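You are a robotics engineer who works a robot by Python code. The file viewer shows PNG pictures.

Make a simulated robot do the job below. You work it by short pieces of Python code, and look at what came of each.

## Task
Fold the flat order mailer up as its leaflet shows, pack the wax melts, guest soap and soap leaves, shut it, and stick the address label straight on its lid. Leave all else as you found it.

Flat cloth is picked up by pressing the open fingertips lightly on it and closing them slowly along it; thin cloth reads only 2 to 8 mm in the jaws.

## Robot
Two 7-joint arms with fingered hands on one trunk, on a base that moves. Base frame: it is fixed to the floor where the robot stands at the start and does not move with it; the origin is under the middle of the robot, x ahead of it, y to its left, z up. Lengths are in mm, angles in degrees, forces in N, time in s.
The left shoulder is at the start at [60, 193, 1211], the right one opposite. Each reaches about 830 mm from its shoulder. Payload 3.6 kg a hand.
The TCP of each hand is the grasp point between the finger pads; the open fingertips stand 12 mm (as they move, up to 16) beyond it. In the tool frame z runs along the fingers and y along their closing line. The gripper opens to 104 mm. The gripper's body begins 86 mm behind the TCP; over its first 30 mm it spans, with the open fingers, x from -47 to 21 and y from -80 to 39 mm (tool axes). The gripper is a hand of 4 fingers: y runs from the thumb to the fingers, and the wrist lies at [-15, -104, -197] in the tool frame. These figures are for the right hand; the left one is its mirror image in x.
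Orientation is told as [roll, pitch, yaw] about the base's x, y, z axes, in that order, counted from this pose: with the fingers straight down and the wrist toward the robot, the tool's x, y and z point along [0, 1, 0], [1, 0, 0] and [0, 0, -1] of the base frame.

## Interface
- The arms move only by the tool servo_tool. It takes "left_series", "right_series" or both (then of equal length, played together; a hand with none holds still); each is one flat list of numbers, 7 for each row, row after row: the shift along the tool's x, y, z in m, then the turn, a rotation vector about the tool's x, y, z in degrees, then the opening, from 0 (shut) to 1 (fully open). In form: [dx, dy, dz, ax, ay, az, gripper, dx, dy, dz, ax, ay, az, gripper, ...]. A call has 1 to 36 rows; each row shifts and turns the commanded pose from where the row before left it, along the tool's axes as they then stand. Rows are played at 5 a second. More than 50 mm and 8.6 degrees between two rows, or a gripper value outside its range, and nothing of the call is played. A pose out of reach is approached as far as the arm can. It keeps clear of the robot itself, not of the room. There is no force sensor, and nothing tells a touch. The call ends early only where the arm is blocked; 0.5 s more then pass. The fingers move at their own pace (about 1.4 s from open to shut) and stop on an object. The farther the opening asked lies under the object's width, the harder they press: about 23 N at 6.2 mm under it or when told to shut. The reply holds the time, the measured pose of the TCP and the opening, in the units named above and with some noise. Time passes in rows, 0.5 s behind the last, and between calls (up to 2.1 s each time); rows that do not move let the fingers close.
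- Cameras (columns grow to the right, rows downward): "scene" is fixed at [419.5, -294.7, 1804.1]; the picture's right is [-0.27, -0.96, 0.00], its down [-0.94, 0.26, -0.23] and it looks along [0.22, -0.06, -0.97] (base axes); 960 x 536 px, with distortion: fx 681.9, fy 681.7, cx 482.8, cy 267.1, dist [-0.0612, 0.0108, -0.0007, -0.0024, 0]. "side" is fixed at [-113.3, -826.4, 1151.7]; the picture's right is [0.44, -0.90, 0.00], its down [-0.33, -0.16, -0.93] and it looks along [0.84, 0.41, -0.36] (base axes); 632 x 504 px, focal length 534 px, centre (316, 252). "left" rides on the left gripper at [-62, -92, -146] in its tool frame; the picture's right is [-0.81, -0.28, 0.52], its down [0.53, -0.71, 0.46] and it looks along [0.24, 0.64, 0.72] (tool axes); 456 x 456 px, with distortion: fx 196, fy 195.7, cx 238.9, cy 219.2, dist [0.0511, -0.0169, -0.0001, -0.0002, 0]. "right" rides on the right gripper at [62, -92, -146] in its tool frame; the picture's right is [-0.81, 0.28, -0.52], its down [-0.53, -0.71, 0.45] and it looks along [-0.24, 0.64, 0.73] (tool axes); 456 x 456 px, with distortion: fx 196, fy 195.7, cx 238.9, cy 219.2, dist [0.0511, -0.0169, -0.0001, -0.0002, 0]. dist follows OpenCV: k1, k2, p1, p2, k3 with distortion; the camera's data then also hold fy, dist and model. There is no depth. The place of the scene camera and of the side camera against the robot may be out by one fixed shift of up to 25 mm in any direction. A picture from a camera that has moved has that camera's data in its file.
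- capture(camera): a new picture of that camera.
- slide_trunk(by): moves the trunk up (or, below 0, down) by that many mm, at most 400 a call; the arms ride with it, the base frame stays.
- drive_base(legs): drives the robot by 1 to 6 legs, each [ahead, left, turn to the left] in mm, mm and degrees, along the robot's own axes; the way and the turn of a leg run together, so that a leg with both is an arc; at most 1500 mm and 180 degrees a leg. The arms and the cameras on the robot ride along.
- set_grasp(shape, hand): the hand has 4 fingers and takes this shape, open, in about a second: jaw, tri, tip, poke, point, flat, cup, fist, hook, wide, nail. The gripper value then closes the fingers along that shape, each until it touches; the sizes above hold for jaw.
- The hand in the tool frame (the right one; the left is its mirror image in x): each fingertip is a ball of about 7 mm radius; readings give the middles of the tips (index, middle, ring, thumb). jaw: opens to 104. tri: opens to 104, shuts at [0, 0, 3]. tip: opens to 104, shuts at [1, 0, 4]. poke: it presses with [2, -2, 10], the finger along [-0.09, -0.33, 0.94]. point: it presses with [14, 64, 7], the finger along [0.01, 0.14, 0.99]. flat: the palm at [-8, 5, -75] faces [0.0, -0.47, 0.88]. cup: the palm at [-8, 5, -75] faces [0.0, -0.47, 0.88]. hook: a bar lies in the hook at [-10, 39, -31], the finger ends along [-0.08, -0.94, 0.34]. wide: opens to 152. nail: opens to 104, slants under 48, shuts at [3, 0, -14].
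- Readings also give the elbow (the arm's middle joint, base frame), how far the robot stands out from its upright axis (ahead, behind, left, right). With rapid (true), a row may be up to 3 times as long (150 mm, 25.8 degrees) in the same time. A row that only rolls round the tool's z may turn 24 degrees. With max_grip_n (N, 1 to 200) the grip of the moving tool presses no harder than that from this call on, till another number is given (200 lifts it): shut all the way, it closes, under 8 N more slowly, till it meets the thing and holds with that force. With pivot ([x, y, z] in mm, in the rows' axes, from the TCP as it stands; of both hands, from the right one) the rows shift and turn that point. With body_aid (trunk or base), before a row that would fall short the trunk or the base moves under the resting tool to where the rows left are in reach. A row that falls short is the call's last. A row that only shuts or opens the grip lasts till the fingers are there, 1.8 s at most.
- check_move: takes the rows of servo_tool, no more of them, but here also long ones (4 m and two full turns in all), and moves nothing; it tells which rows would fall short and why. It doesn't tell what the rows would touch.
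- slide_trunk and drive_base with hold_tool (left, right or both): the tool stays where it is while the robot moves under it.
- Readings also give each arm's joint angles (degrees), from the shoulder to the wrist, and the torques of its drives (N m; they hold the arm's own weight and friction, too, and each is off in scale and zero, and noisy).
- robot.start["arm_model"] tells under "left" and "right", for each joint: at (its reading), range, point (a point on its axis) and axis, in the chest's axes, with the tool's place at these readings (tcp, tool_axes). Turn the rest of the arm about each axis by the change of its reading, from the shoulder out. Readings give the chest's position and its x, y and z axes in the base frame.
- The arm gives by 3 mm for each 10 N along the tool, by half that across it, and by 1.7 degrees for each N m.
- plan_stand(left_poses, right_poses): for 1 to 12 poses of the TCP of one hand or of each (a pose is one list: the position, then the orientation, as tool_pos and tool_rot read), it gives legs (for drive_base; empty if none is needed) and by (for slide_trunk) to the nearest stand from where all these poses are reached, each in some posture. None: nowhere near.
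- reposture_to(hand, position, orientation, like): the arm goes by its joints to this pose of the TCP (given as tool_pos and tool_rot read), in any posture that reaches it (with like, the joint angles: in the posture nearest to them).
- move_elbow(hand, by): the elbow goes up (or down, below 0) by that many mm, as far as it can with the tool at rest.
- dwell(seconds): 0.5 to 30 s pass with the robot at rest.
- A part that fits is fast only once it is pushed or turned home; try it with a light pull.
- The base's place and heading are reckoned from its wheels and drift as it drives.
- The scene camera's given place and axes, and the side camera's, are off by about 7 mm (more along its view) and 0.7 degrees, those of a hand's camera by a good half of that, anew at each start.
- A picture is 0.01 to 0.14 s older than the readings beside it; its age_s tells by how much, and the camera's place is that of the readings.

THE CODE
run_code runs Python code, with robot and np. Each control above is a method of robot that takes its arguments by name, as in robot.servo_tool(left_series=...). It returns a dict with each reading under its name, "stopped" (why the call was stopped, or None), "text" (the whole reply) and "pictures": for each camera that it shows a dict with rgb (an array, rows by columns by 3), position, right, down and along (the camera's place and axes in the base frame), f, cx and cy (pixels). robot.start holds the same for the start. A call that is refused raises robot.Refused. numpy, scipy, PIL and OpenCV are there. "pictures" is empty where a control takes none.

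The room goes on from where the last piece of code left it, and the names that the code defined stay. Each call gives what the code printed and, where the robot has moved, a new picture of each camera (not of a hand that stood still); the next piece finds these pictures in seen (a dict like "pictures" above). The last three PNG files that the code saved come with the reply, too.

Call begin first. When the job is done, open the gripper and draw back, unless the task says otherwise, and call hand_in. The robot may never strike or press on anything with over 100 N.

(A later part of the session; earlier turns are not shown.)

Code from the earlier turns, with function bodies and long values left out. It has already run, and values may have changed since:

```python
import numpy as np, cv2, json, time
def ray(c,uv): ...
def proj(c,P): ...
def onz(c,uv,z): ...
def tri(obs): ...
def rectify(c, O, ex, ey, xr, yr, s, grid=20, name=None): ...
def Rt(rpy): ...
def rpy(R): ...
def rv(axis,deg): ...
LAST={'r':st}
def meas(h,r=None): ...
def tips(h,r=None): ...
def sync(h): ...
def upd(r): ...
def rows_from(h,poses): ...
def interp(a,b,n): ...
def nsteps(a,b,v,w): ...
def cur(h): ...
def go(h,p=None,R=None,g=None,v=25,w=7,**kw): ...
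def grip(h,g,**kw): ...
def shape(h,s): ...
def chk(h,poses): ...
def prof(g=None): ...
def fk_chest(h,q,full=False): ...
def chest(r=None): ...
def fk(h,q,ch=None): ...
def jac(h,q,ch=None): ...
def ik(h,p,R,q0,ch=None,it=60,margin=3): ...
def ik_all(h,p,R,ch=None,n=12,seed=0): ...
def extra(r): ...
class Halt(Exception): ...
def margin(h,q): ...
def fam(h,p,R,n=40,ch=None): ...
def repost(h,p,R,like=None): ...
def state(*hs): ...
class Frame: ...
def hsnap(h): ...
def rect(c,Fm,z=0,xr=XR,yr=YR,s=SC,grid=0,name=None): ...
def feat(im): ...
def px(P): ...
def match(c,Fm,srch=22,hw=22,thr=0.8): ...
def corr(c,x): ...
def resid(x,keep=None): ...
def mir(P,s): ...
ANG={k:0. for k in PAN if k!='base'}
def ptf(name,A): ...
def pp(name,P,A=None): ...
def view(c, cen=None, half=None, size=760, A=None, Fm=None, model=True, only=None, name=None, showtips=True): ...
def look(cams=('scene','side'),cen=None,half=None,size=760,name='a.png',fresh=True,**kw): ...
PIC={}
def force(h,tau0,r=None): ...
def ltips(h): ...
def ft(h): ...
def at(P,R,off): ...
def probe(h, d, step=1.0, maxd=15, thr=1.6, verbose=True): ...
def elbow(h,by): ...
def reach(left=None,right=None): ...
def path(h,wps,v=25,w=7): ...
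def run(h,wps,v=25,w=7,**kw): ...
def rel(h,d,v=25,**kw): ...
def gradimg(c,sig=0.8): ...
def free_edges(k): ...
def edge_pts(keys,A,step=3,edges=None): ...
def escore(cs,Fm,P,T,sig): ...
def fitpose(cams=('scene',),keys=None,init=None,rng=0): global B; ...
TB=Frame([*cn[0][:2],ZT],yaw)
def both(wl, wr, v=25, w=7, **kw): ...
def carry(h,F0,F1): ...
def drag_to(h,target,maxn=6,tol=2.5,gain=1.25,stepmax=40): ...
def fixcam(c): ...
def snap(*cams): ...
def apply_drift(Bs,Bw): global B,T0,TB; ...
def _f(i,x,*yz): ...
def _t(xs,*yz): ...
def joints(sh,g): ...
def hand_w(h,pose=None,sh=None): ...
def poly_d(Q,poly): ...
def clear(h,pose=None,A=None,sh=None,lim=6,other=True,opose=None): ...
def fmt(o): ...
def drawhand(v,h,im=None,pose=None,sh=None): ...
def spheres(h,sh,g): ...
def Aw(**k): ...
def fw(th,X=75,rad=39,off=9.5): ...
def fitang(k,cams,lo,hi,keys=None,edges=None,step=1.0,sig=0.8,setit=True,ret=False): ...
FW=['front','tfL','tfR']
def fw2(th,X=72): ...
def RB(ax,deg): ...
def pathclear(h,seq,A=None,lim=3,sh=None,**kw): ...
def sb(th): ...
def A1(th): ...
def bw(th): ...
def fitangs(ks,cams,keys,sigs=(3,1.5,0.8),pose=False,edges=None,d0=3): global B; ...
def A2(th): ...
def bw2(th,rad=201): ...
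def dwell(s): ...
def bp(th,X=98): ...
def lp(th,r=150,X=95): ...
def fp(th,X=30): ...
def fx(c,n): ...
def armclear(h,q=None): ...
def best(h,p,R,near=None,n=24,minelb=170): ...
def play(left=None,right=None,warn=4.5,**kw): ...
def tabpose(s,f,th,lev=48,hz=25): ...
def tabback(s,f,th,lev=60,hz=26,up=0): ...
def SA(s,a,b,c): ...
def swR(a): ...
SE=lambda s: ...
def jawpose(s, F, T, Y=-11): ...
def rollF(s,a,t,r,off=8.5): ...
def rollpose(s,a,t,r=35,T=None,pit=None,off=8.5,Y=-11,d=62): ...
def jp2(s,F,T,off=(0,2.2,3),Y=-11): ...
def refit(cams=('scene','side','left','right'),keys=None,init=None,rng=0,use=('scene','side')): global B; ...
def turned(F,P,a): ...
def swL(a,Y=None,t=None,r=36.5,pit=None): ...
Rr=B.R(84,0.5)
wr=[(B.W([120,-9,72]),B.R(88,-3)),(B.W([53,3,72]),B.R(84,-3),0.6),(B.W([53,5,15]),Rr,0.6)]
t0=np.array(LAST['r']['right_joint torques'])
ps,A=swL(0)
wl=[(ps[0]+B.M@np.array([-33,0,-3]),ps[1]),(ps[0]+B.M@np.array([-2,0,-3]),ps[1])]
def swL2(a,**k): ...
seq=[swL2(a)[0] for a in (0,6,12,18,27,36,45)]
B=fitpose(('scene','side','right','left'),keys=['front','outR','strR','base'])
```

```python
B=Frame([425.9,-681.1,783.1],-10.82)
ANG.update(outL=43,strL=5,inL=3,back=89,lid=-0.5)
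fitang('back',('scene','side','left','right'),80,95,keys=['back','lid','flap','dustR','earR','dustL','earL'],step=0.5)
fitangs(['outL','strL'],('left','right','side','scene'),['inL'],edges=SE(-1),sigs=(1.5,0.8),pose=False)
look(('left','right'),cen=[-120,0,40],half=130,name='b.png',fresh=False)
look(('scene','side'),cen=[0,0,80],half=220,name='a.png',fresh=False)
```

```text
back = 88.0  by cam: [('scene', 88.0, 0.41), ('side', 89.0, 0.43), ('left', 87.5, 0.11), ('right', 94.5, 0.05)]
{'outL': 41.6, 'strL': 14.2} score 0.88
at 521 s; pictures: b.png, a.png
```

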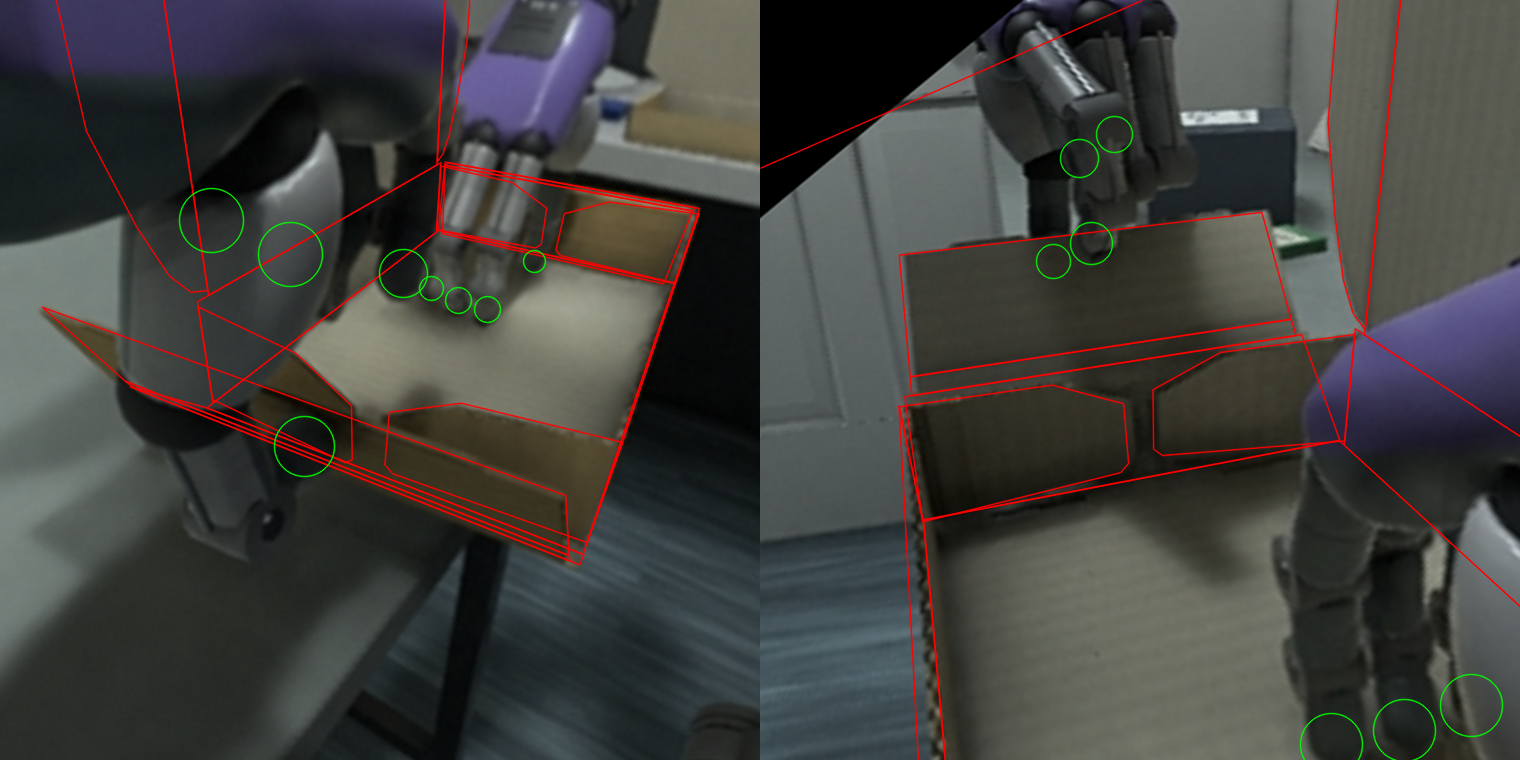

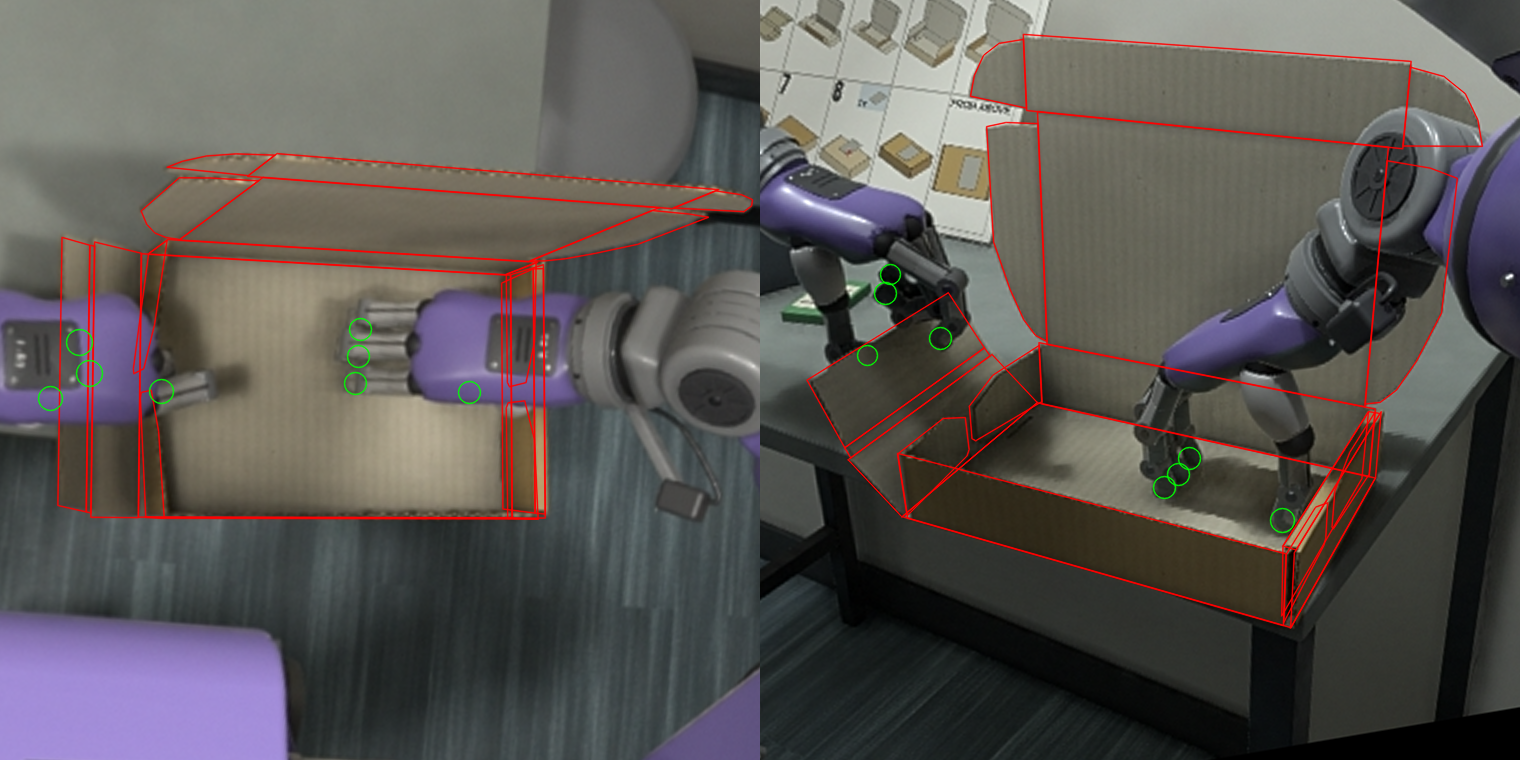

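```python
seq=[swL2(a,Y=-8)[0] for a in (56,68,80,92)]+[swL(92,Y=-8,t=t,pit=p)[0] for t,p in ((28,-20),(45,-22))]
for ps in seq[-3:]: print(B.L(ps[0]),fmt(clear('left',ps,SA(-1,92,25,20),'nail',lim=8)))
run('left',seq,v=8,w=4)
ANG.update(outL=93,strL=28,inL=12,tfL=91,tbL=91)
PIC.update(snap('scene','side','left','right'))
fitangs(['outL','strL'],('left','right','side','scene'),['inL'],edges=SE(-1),sigs=(1.5,0.8))
look(('left','right'),cen=[-120,0,40],half=130,name='b.png',fresh=False)
state()
```

```text
[-86.4  -4.1  87.2] 
[-74.7  -4.1  86.6] 
[-63.3  -4.1  82.8] inL/thumb.tip:-1.2, inL/thumb.2:2.8
{'outL': 91.5, 'strL': 30.4} score 1.69 
left [433.5, -616.5, 866.8] [-0.2, -21.9, -96.6] err [-0.2  1.6  0.9] w 44.8 q [14.7, 30.0, -17.9, 132.4, -111.8, 67.7, 133.3] elb [281.6, -241.7, 933.3]
right [421.9, -731.5, 794.2] [-0.5, 0.0, 73.1] err [1.  2.6 6.6] w 62.8 q [48.2, 53.7, -58.1, 121.9, -111.4, 55.1, 142.1] elb [181.8, -1012.0, 1027.7]
at 524 s; pictures: scene, left, side, b.png
```

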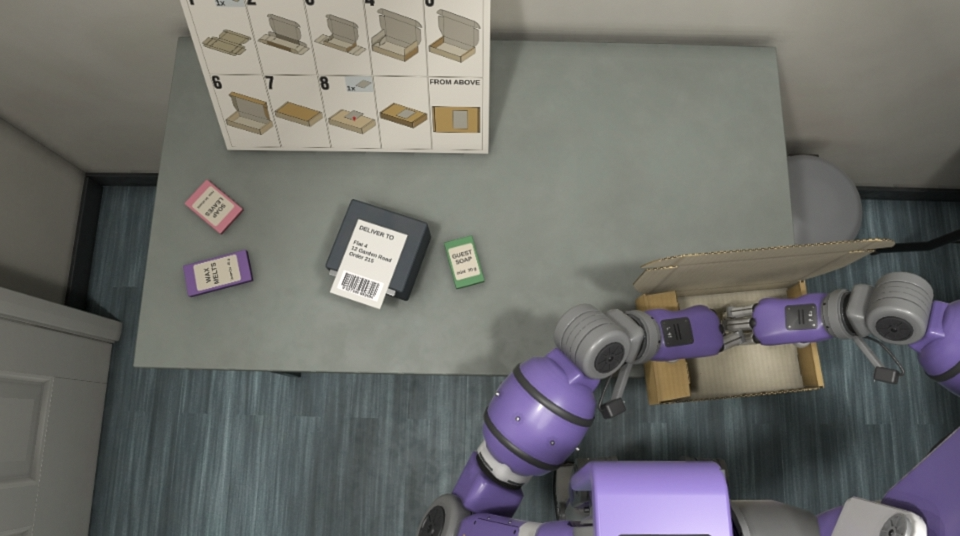

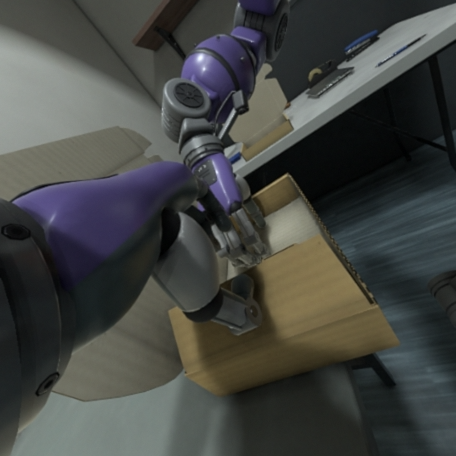

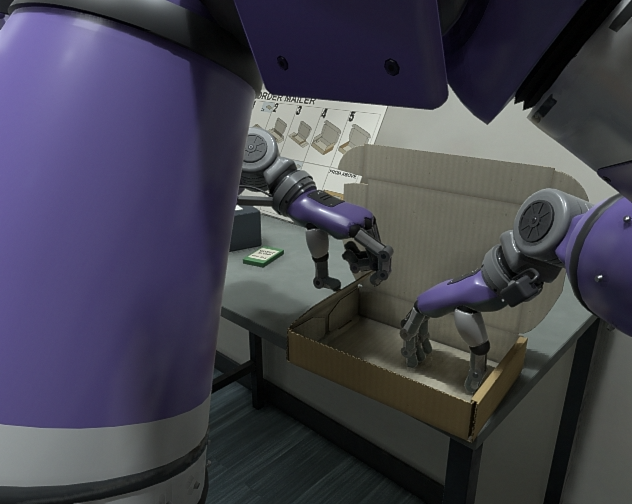

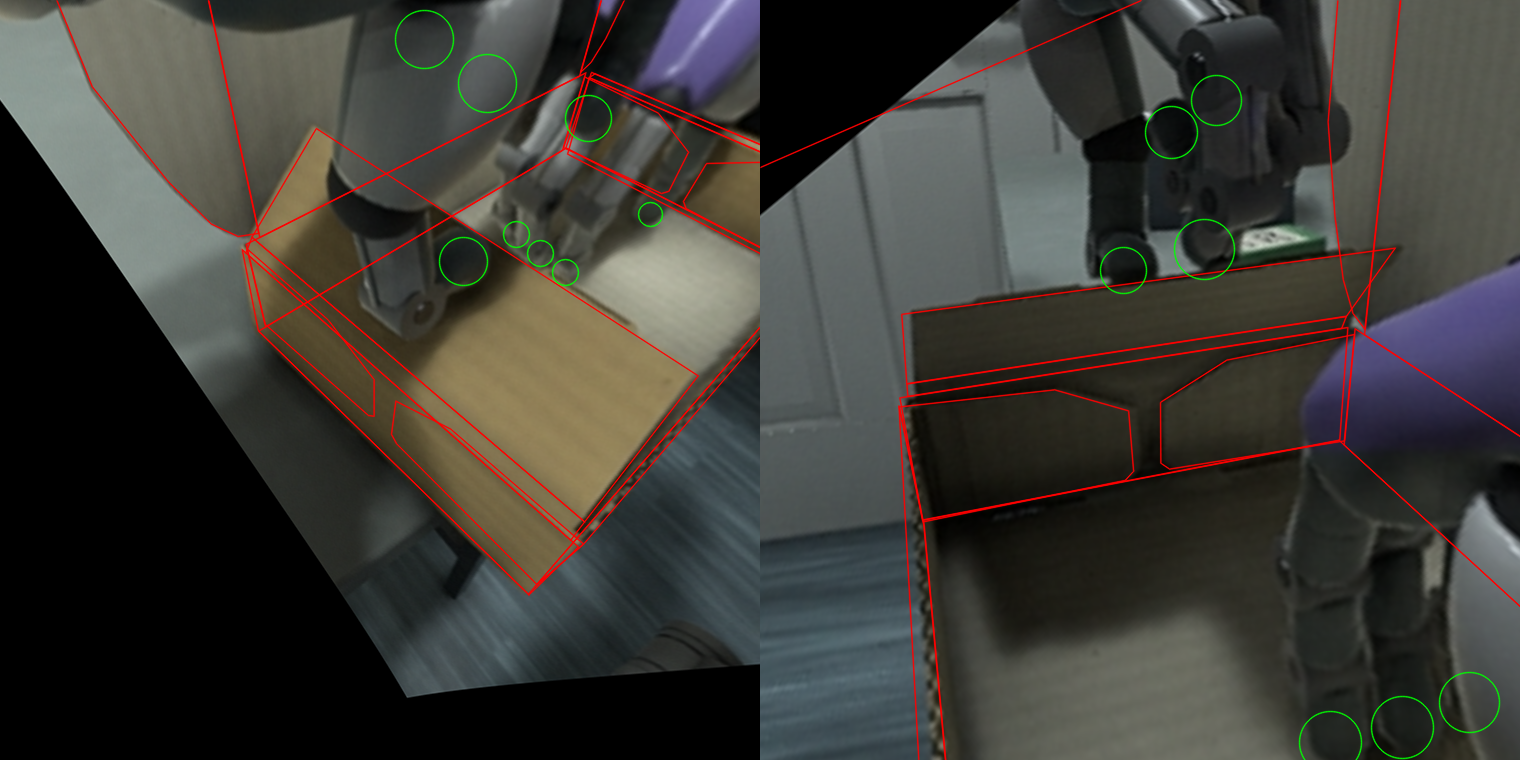

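```python
seq=[swL(a,Y=-8,t=t,pit=-22)[0] for a,t in ((90,28),(80,22),(68,20),(56,18),(46,16))]
run('left',seq,v=12,w=4)
ANG.update(outL=54,strL=12,inL=4,tfL=88,tbL=88)
PIC.update(snap('scene','side','left','right'))
fitangs(['outL','strL'],('left','right','side','scene'),['inL'],edges=SE(-1))
look(('left','right'),cen=[-130,0,40],half=130,name='b.png',fresh=False)
print(fmt(clear('left',lim=10)))
p_,R_,g_=seq[-1]
seq2=[(p_+B.M@np.array(d),R_,g_) for d in ([-6,0,8],[-12,0,25],[-25,0,50],[-50,0,65])]
print(pathclear('left',path('left',seq2),lim=8))
```

```text
{'outL': 64.6, 'strL': -5.4} score 0.83 
inL/middle.1:4.0, inL/middle.2:5.0, inL/ring.1:7.1
at 527 s; pictures: scene, left, side, b.png
```

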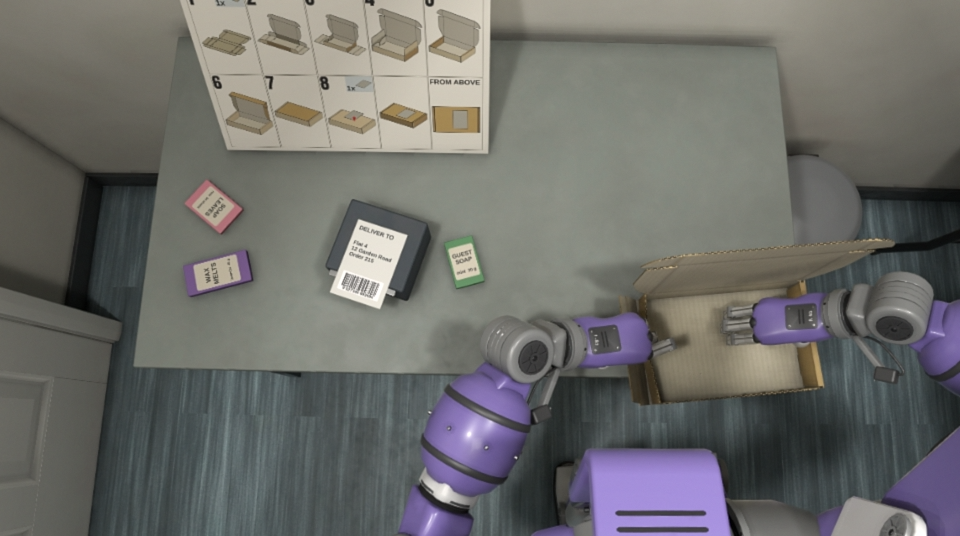

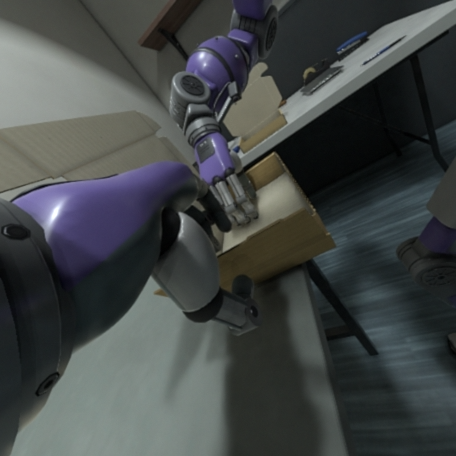

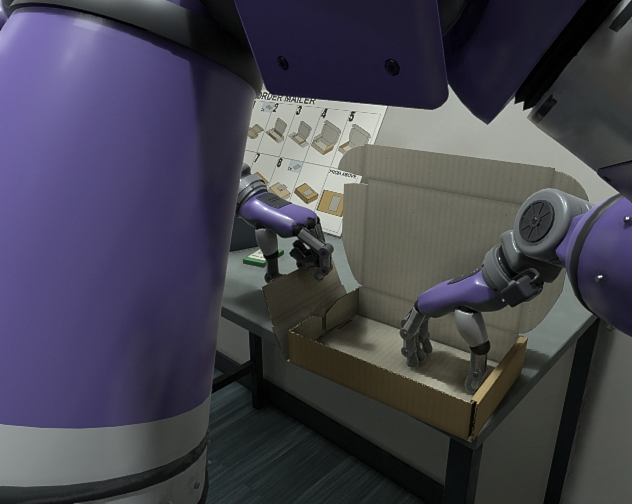

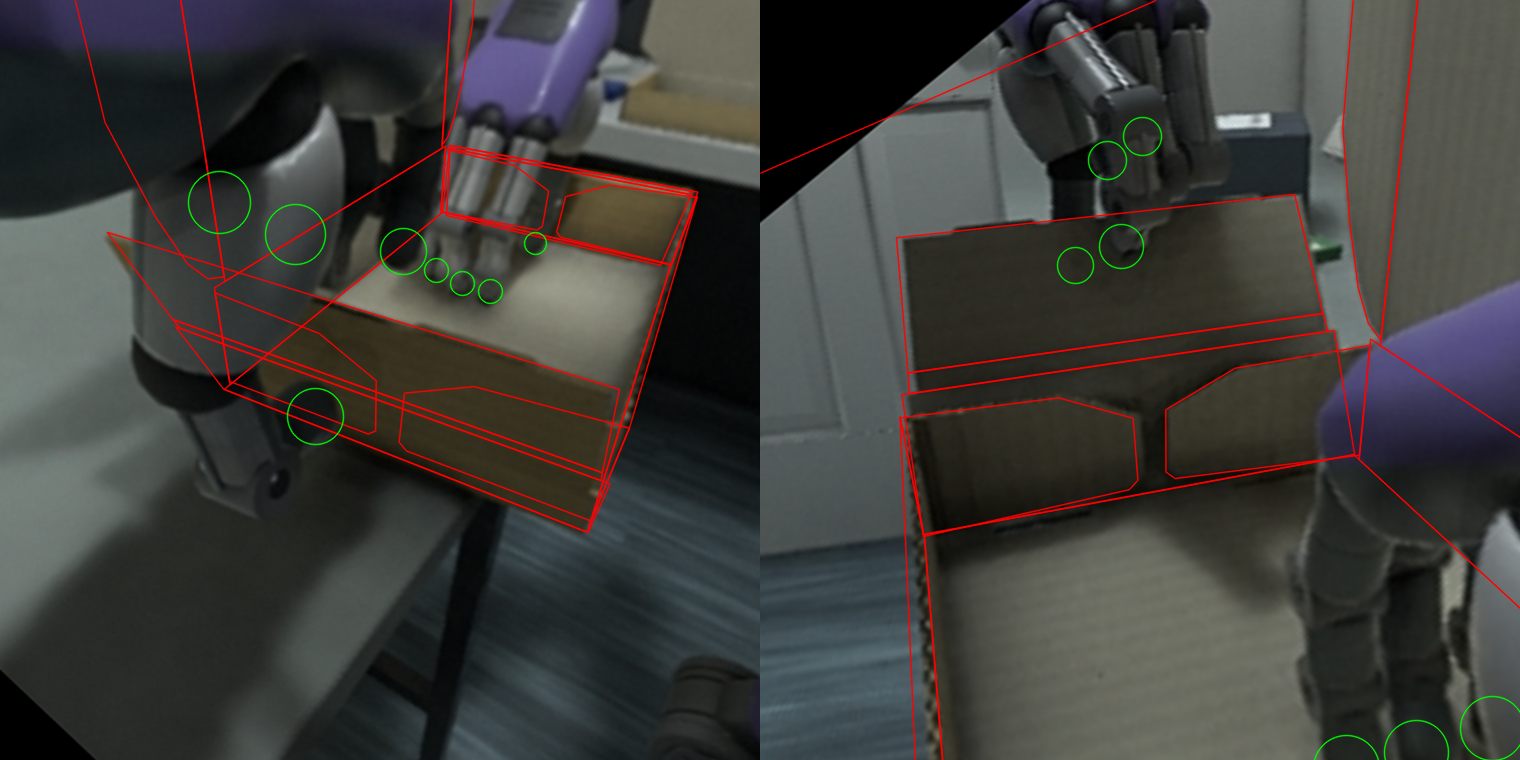

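```python
run('left',seq2,v=18)
ANG.update(outL=58,strL=6,inL=3)
PIC.update(snap('scene','side','left','right'))
fitangs(['outL','strL'],('left','right','side','scene'),['inL'],edges=SE(-1),sigs=(1.5,0.8))
def rollL(a,t,r=35,pit=None,T=None):
    if pit is None: pit=np.interp(a+t,[65,107,161],[52,48,38])
    return rollpose(-1,a,t,r,T=T,pit=pit)
ps0,A0=rollL(ANG['outL'],ANG['strL']+ANG['inL'],38)
pre=(ps0[0]+B.M@np.array([-20,0,0]),ps0[1],ps0[2])
pre2=(ps0[0]+B.M@np.array([-55,0,50]),B.R(-90,-42),ps0[2])
ql=np.array(LAST['r']['left_joint angles'])
for nm,ps in (('pre2',pre2),('pre',pre),('ps0',ps0),('90',rollL(90,17)[0]),('72',rollL(92,72)[0]),('end',(B.W([-119,-11,21]),B.R(-90,0),0.4))):
    q,e=ik('left',ps[0],ps[1],ql); ql=q
    print(nm,B.L(ps[0]),q,round(e,1),armclear('left',q),fmt(clear('left',ps,None,'jaw',lim=8)) if nm[0]=='p' else '')
print(fmt(clear('left',(pre2[0],pre2[1],1.0),None,'jaw',lim=10)),pathclear('left',path('left',[pre2]),lim=8))
```

```text
{'outL': 65.1, 'strL': -5.5} score 1.22 
pre2 [-246.9  -11.   106.2] [ -3.4  39.9  17.  111.2 -58.2  83.4  90.5] 0.0 {'printer': 84.0, 'leaflet': 290.0, 'table': 130.0, 'wall': 510.0} 
pre [-211.9  -11.    56.2] [  2.3  32.2   7.5  98.2 -57.   86.5  79. ] 0.4 {'printer': 35.0, 'leaflet': 287.0, 'table': 44.0, 'wall': 507.0} 
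ps0 [-191.9  -11.    56.2] [  2.7  30.8   5.6 100.2 -58.8  84.2  80.1] 0.0 {'printer': 38.0, 'leaflet': 285.0, 'table': 43.0, 'wall': 505.0} inL/middle.2:-4.2, inL/ring.2:-2.0, inL/middle.tip:-1.3, inL/index.tip:-0.3, inL/index.2:0.4, inL/ring.tip:0.4, inL/middle.1:4.8, inL/index.1:5.1
90 [-142.2  -11.    68.8] [  2.9  29.7   0.8 110.2 -66.5  75.4  87.9] 0.2 {'printer': 72.0, 'leaflet': 280.0, 'table': 71.0, 'wall': 500.0} 
72 [-111.2  -11.    53.3] [  5.1  30.9  -6.4 116.5 -80.3  67.6  97.7] 0.3 {'printer': 110.0, 'leaflet': 279.0, 'table': 86.0, 'wall': 496.0} 
end [-119.  -11.   21.] [  20.1   35.4  -26.9  129.8 -125.6   77.5  138.7] 0.0 {'printer': 163.0, 'leaflet': 294.0, 'table': 124.0, 'wall': 487.0}
at 529 s; pictures: scene, left, side
```

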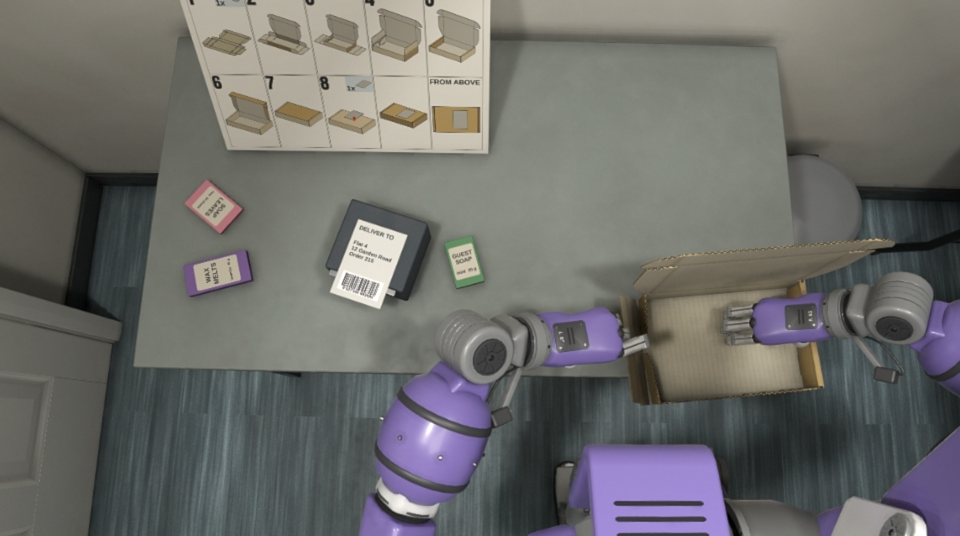

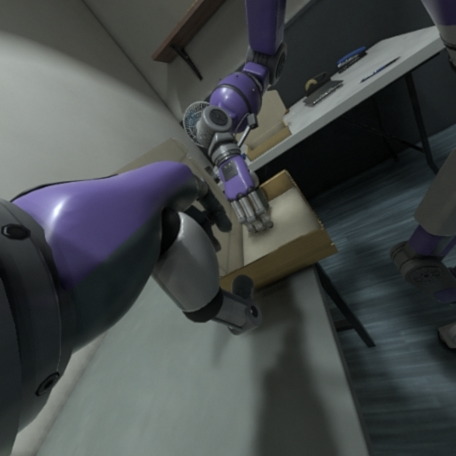

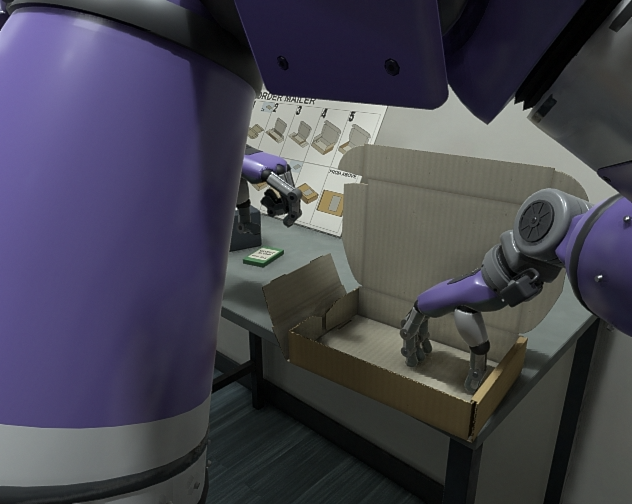

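```python
run('left',[(pre2[0],pre2[1],0.44)],v=22)
shape('left','jaw'); grip('left',0.42)
def rollL(a,t,r=35,pit=None):
    if pit is None: pit=np.interp(a+t,[65,107,150,182,203,226],[52,48,39,28,17,5])
    ps,A=rollpose(-1,a,t,r,pit=pit,d=58.7); return (ps[0],ps[1],0.42),A
ps0,_=rollL(62,3,38)
run('left',[(ps0[0]+B.M@np.array([-20,0,0]),ps0[1])],v=18)
pts=[(62,3,38),(72,8,37),(82,13,36),(90,17,35),(92,30,35),(92,45,35),(92,60,35),(92,75,35),(92,90,34),(92,105,34),(92,120,33),(92,134,32)]
for x in pts[-5:]:
    ps,A=rollL(*x); print(x,B.L(ps[0]),fmt(clear('left',ps,A,'jaw',lim=4)))
run('left',[rollL(*x)[0] for x in pts],v=8,w=4)
ANG.update(outL=94,strL=85,inL=45,tfL=91,tbL=91)
PIC.update(snap('scene','side','left','right'))
fitangs(['outL','inL'],('left','right','side','scene'),['inL','strL'],edges=SE(-1),sigs=(1.5,0.8))
look(('left','right'),cen=[-110,0,30],half=120,name='b.png',fresh=False)
state(); print(ltips('left'))
```

```text
(92, 75, 35) [-110.1  -11.    54.7] inL/index.tip:-1.7, inL/middle.tip:-1.5, inL/ring.tip:2.3, outL/thumb.tip:2.4, tfL/thumb.tip:3.1
(92, 90, 34) [-108.4  -11.    47.5] inL/index.tip:-1.8, inL/middle.tip:-1.5, inL/ring.tip:2.0, outL/thumb.tip:2.1, tfL/thumb.tip:2.6
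(92, 105, 34) [-108.4  -11.    41.4] inL/index.tip:-1.9, inL/middle.tip:-1.4, inL/ring.tip:1.8, inL/index.2:3.9, outL/thumb.tip:4.0
(92, 120, 33) [-111.2  -11.    36. ] inL/index.tip:-1.9, inL/middle.tip:-1.3, inL/ring.tip:1.5, inL/index.2:3.6
(92, 134, 32) [-115.2  -11.    32. ] inL/index.tip:-1.9, inL/middle.tip:-1.3, inL/ring.tip:1.2, inL/index.2:3.2
{'outL': 94.1, 'inL': 44.1} score 0.94 
left [436.3, -566.0, 816.0] [0.0, -5.3, -100.8] err [-0.4 -0.1  0.9] w 43.5 q [15.9, 32.4, -19.9, 130.2, -121.0, 78.3, 133.3] elb [289.1, -236.3, 940.0]
right [422.1, -731.4, 793.9] [-0.5, 0.0, 73.0] err [1.2 2.7 6.3] w 62.3 q [48.1, 53.6, -58.2, 121.7, -111.5, 55.0, 142.1] elb [182.1, -1014.3, 1028.6]
[[ -86.1  -17.3   31.4]
 [ -84.4    0.5   31.7]
 [ -85.    16.1   35.6]
 [-144.1  -11.4   26.6]]
at 540 s; pictures: scene, left, side, b.png
```

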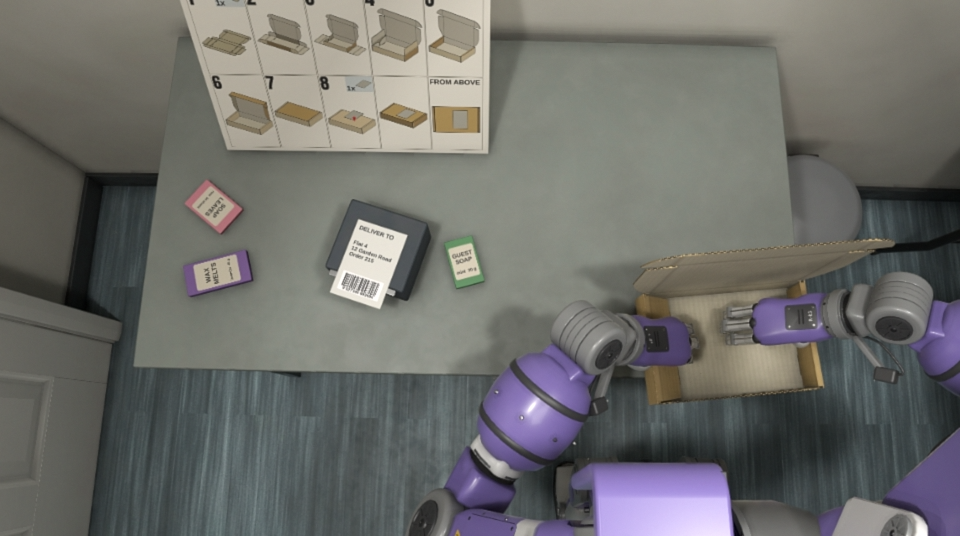

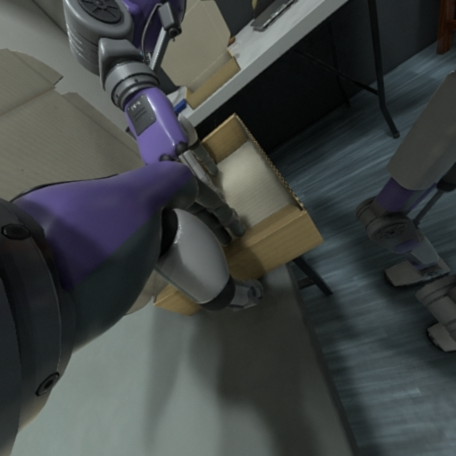

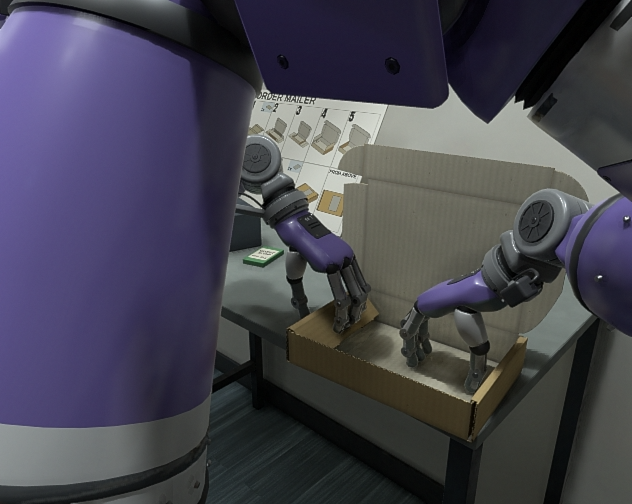

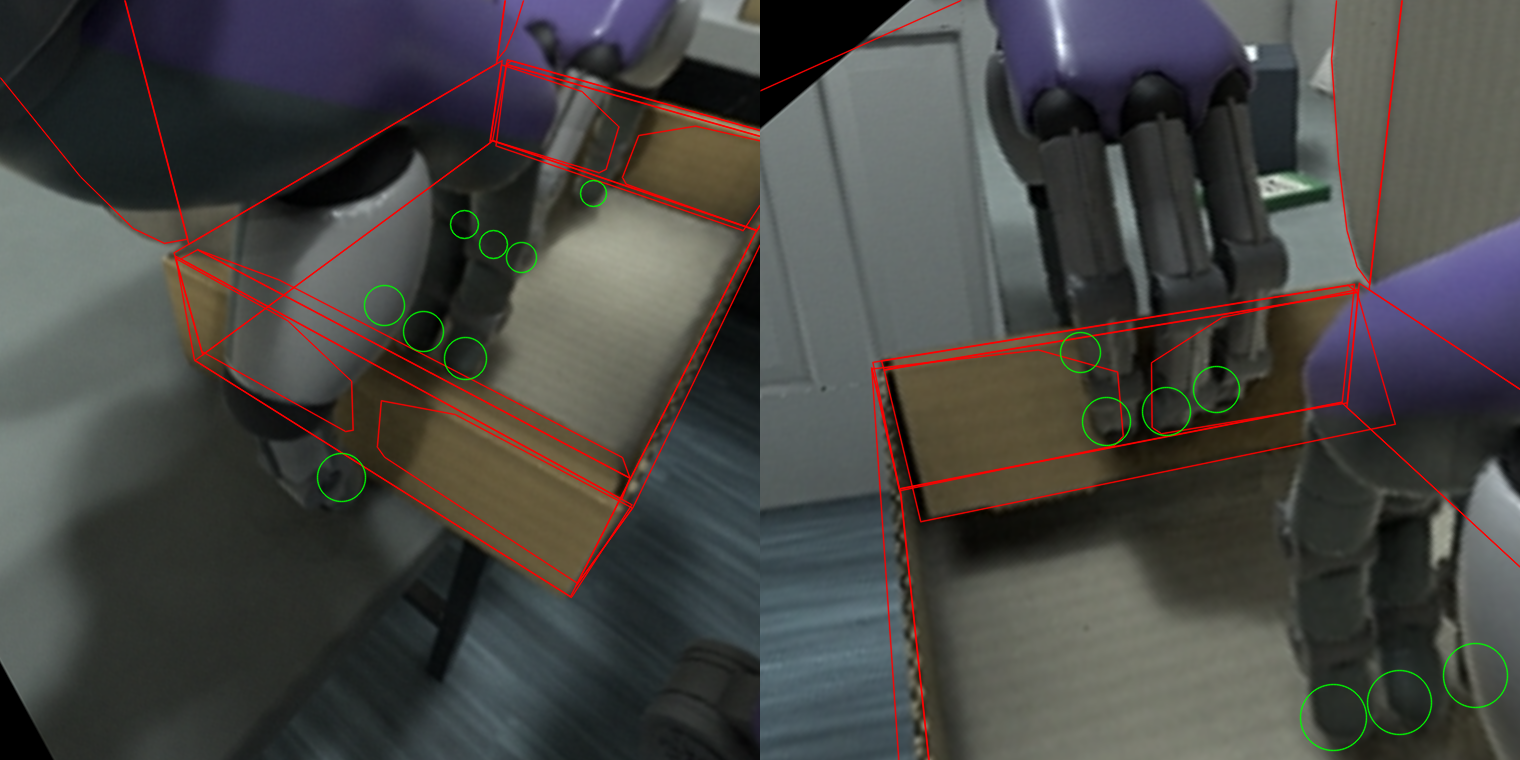

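```python
run('left',[(B.W([-118,-11,26]),B.R(-90,-1)),(B.W([-124,-11,21]),B.R(-90,0))],v=4,w=3)
print(ltips('left'))
grip('left',0.0,max_grip_n=200); dwell(1.5)
print(ltips('left'),LAST['r']['left_gripper_width'])
ANG.update(outL=90,strL=90,inL=90)
look(('right','side'),cen=[-110,-10,25],half=100,name='b.png')
```

```text
[[ -95.4  -16.5   17.1]
 [ -96.     0.5   17.7]
 [ -93.9   16.9   21.3]
 [-153.6  -10.6   17.4]]
[[-107.   -16.9   17.7]
 [-105.3    0.5   18.8]
 [-104.9   16.3   21. ]
 [-124.7  -12.4   19.4]] 14.5
at 547 s; pictures: scene, left, side, b.png
```

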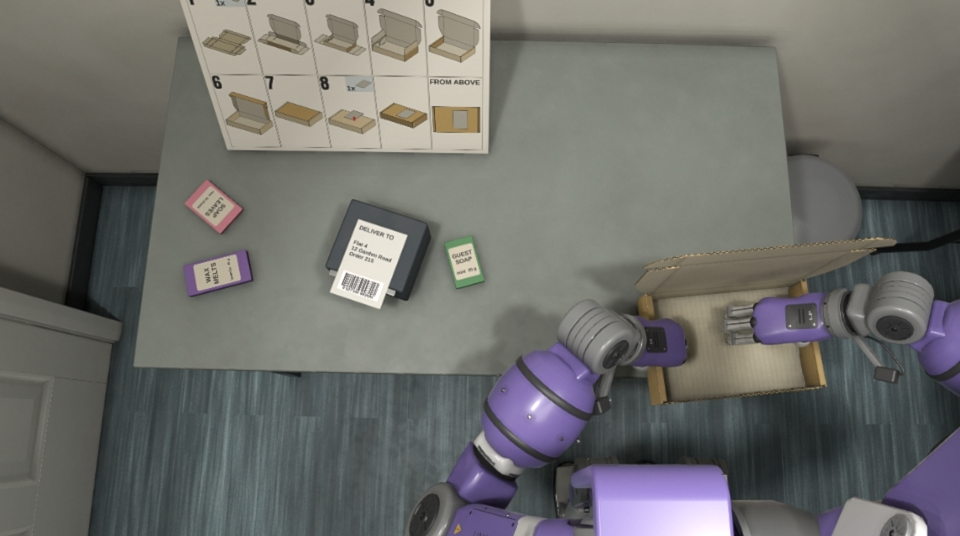

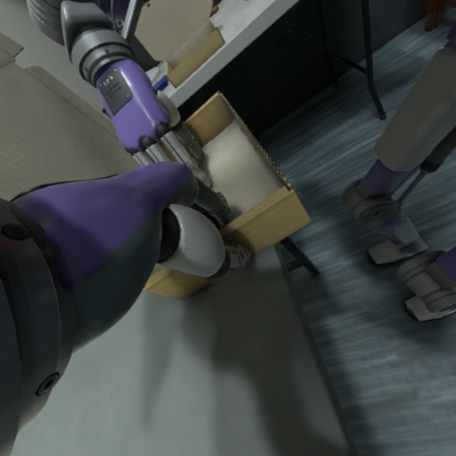

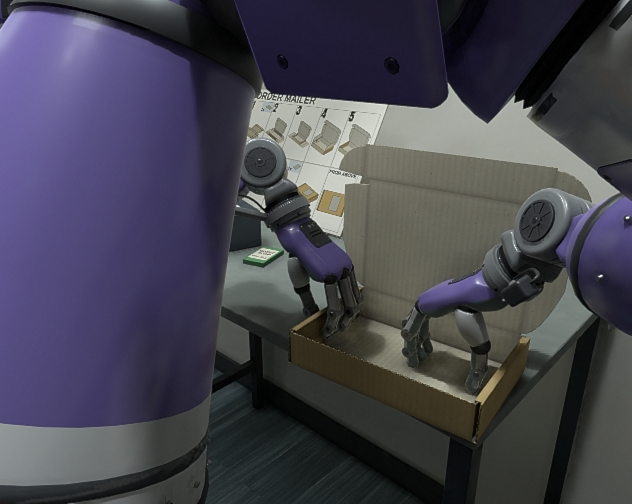

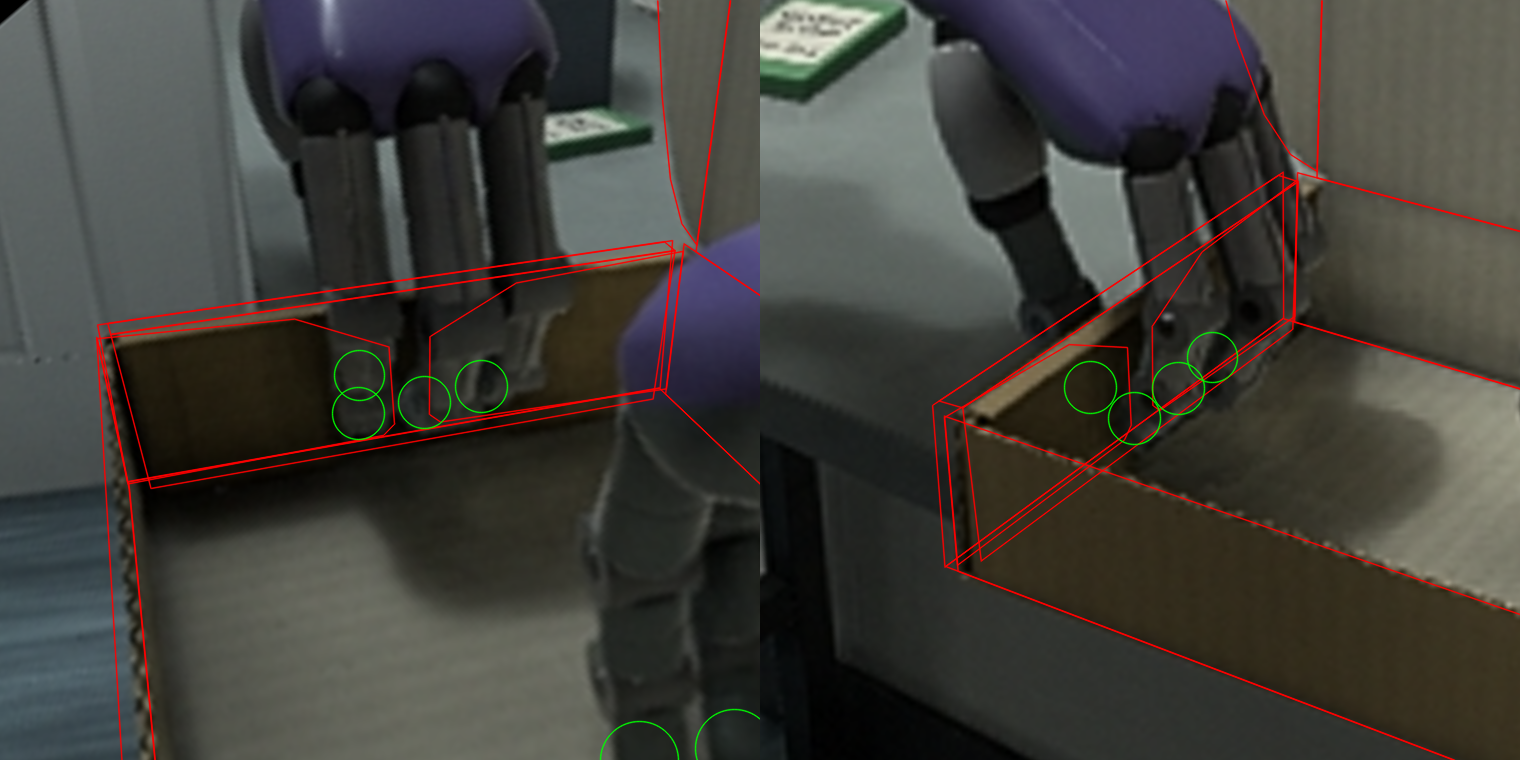

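```python
grip('left',0.42); dwell(0.6)
KB=['front','back','lid','flap','dustR','earR','dustL','earL']
refit(init=Frame(B.W([4,0,0]),B.yaw))
look(('right','left'),cen=[-112,-20,25],half=80,name='b.png',fresh=False,model=False)
look(('scene','side'),cen=[0,0,40],half=180,name='a.png',fresh=False)
state()
```

```text
pose shift [-0.5  0.5] turn 0.69 score 0.82 Frame([425.7, -684.7, 783.1],-10.13) in T0 [  96.6 -106.6    0. ]
  TB [-123.7   49.4] yaw 6.2
left [438.0, -557.4, 804.4] [-0.1, 0.0, -100.9] err [-0.4 -0.2  0.3] w 44.9 q [17.4, 32.4, -22.4, 129.9, -125.8, 81.0, 135.4] elb [297.9, -239.2, 941.7]
right [422.8, -732.4, 794.6] [-0.4, 0.0, 72.9] err [1.9 1.7 7. ] w 63.2 q [48.1, 53.6, -58.1, 121.7, -111.5, 55.0, 142.1] elb [181.0, -1013.6, 1029.1]
at 549 s; pictures: scene, left, side, b.png, a.png
```

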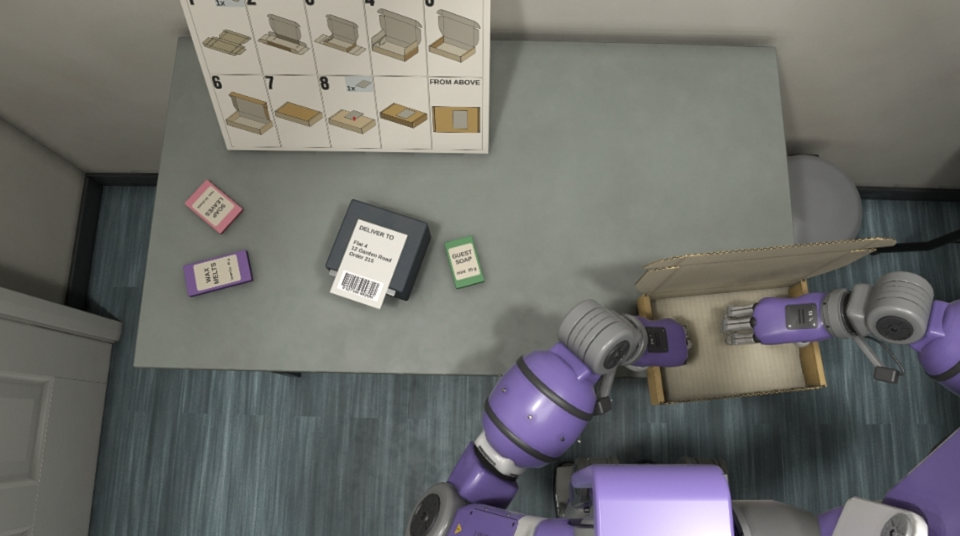

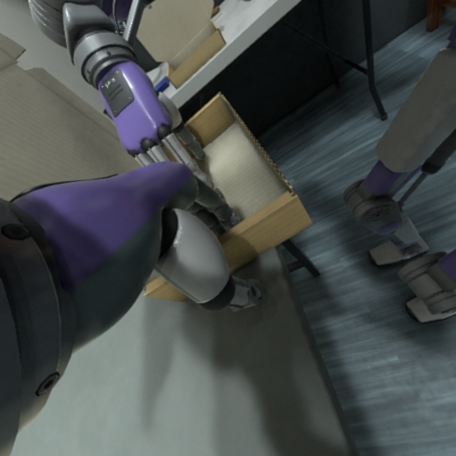

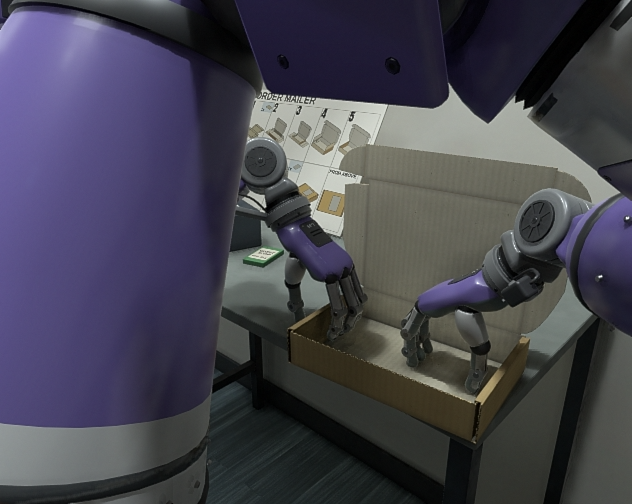

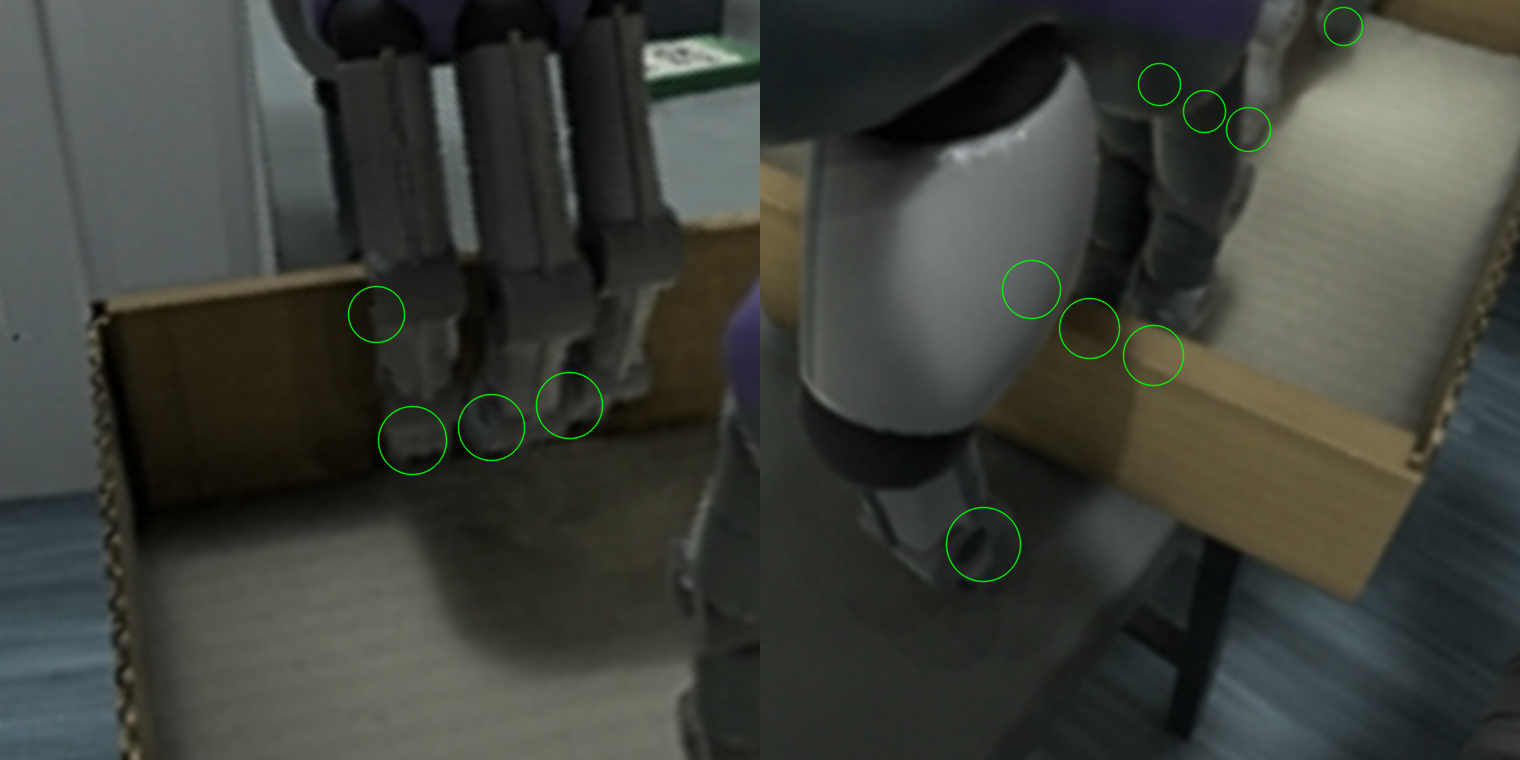

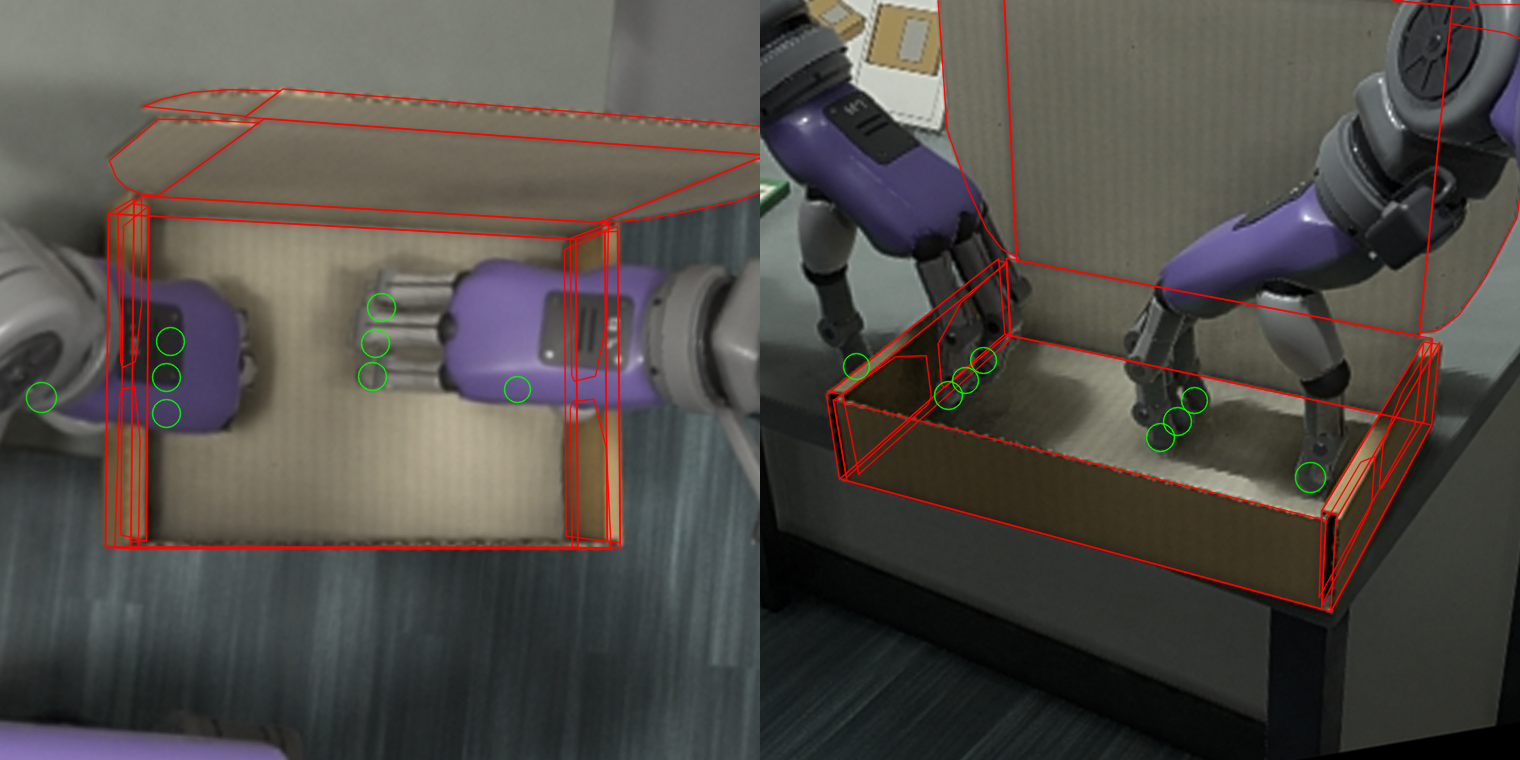

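```python
go('right',B.W([50,5,16]),v=4)
go('left',B.W([-119.5,-9,23]),B.R(-90,0),v=4)
grip('left',0.15); grip('left',0.0,max_grip_n=15); dwell(0.5)
wr=[(B.W([52,0,85]),B.R(84,-5)),(B.W([190,-20,110]),B.R(70,-20))]
print(pathclear('right',path('right',wr),lim=6))
run('right',wr,v=20)
refit(rng=12)
F1=Frame(TB.W([-255,112,0]),TB.yaw)
```

```text
pose shift [-2.2 11.8] turn 6.10 score 0.89 Frame([437.7, -684.5, 783.1],-4.03) in T0 [ 92.  -95.5   0. ]
  TB [-127.2   60.9] yaw 12.3
at 558 s; pictures: scene, right, left, side
```

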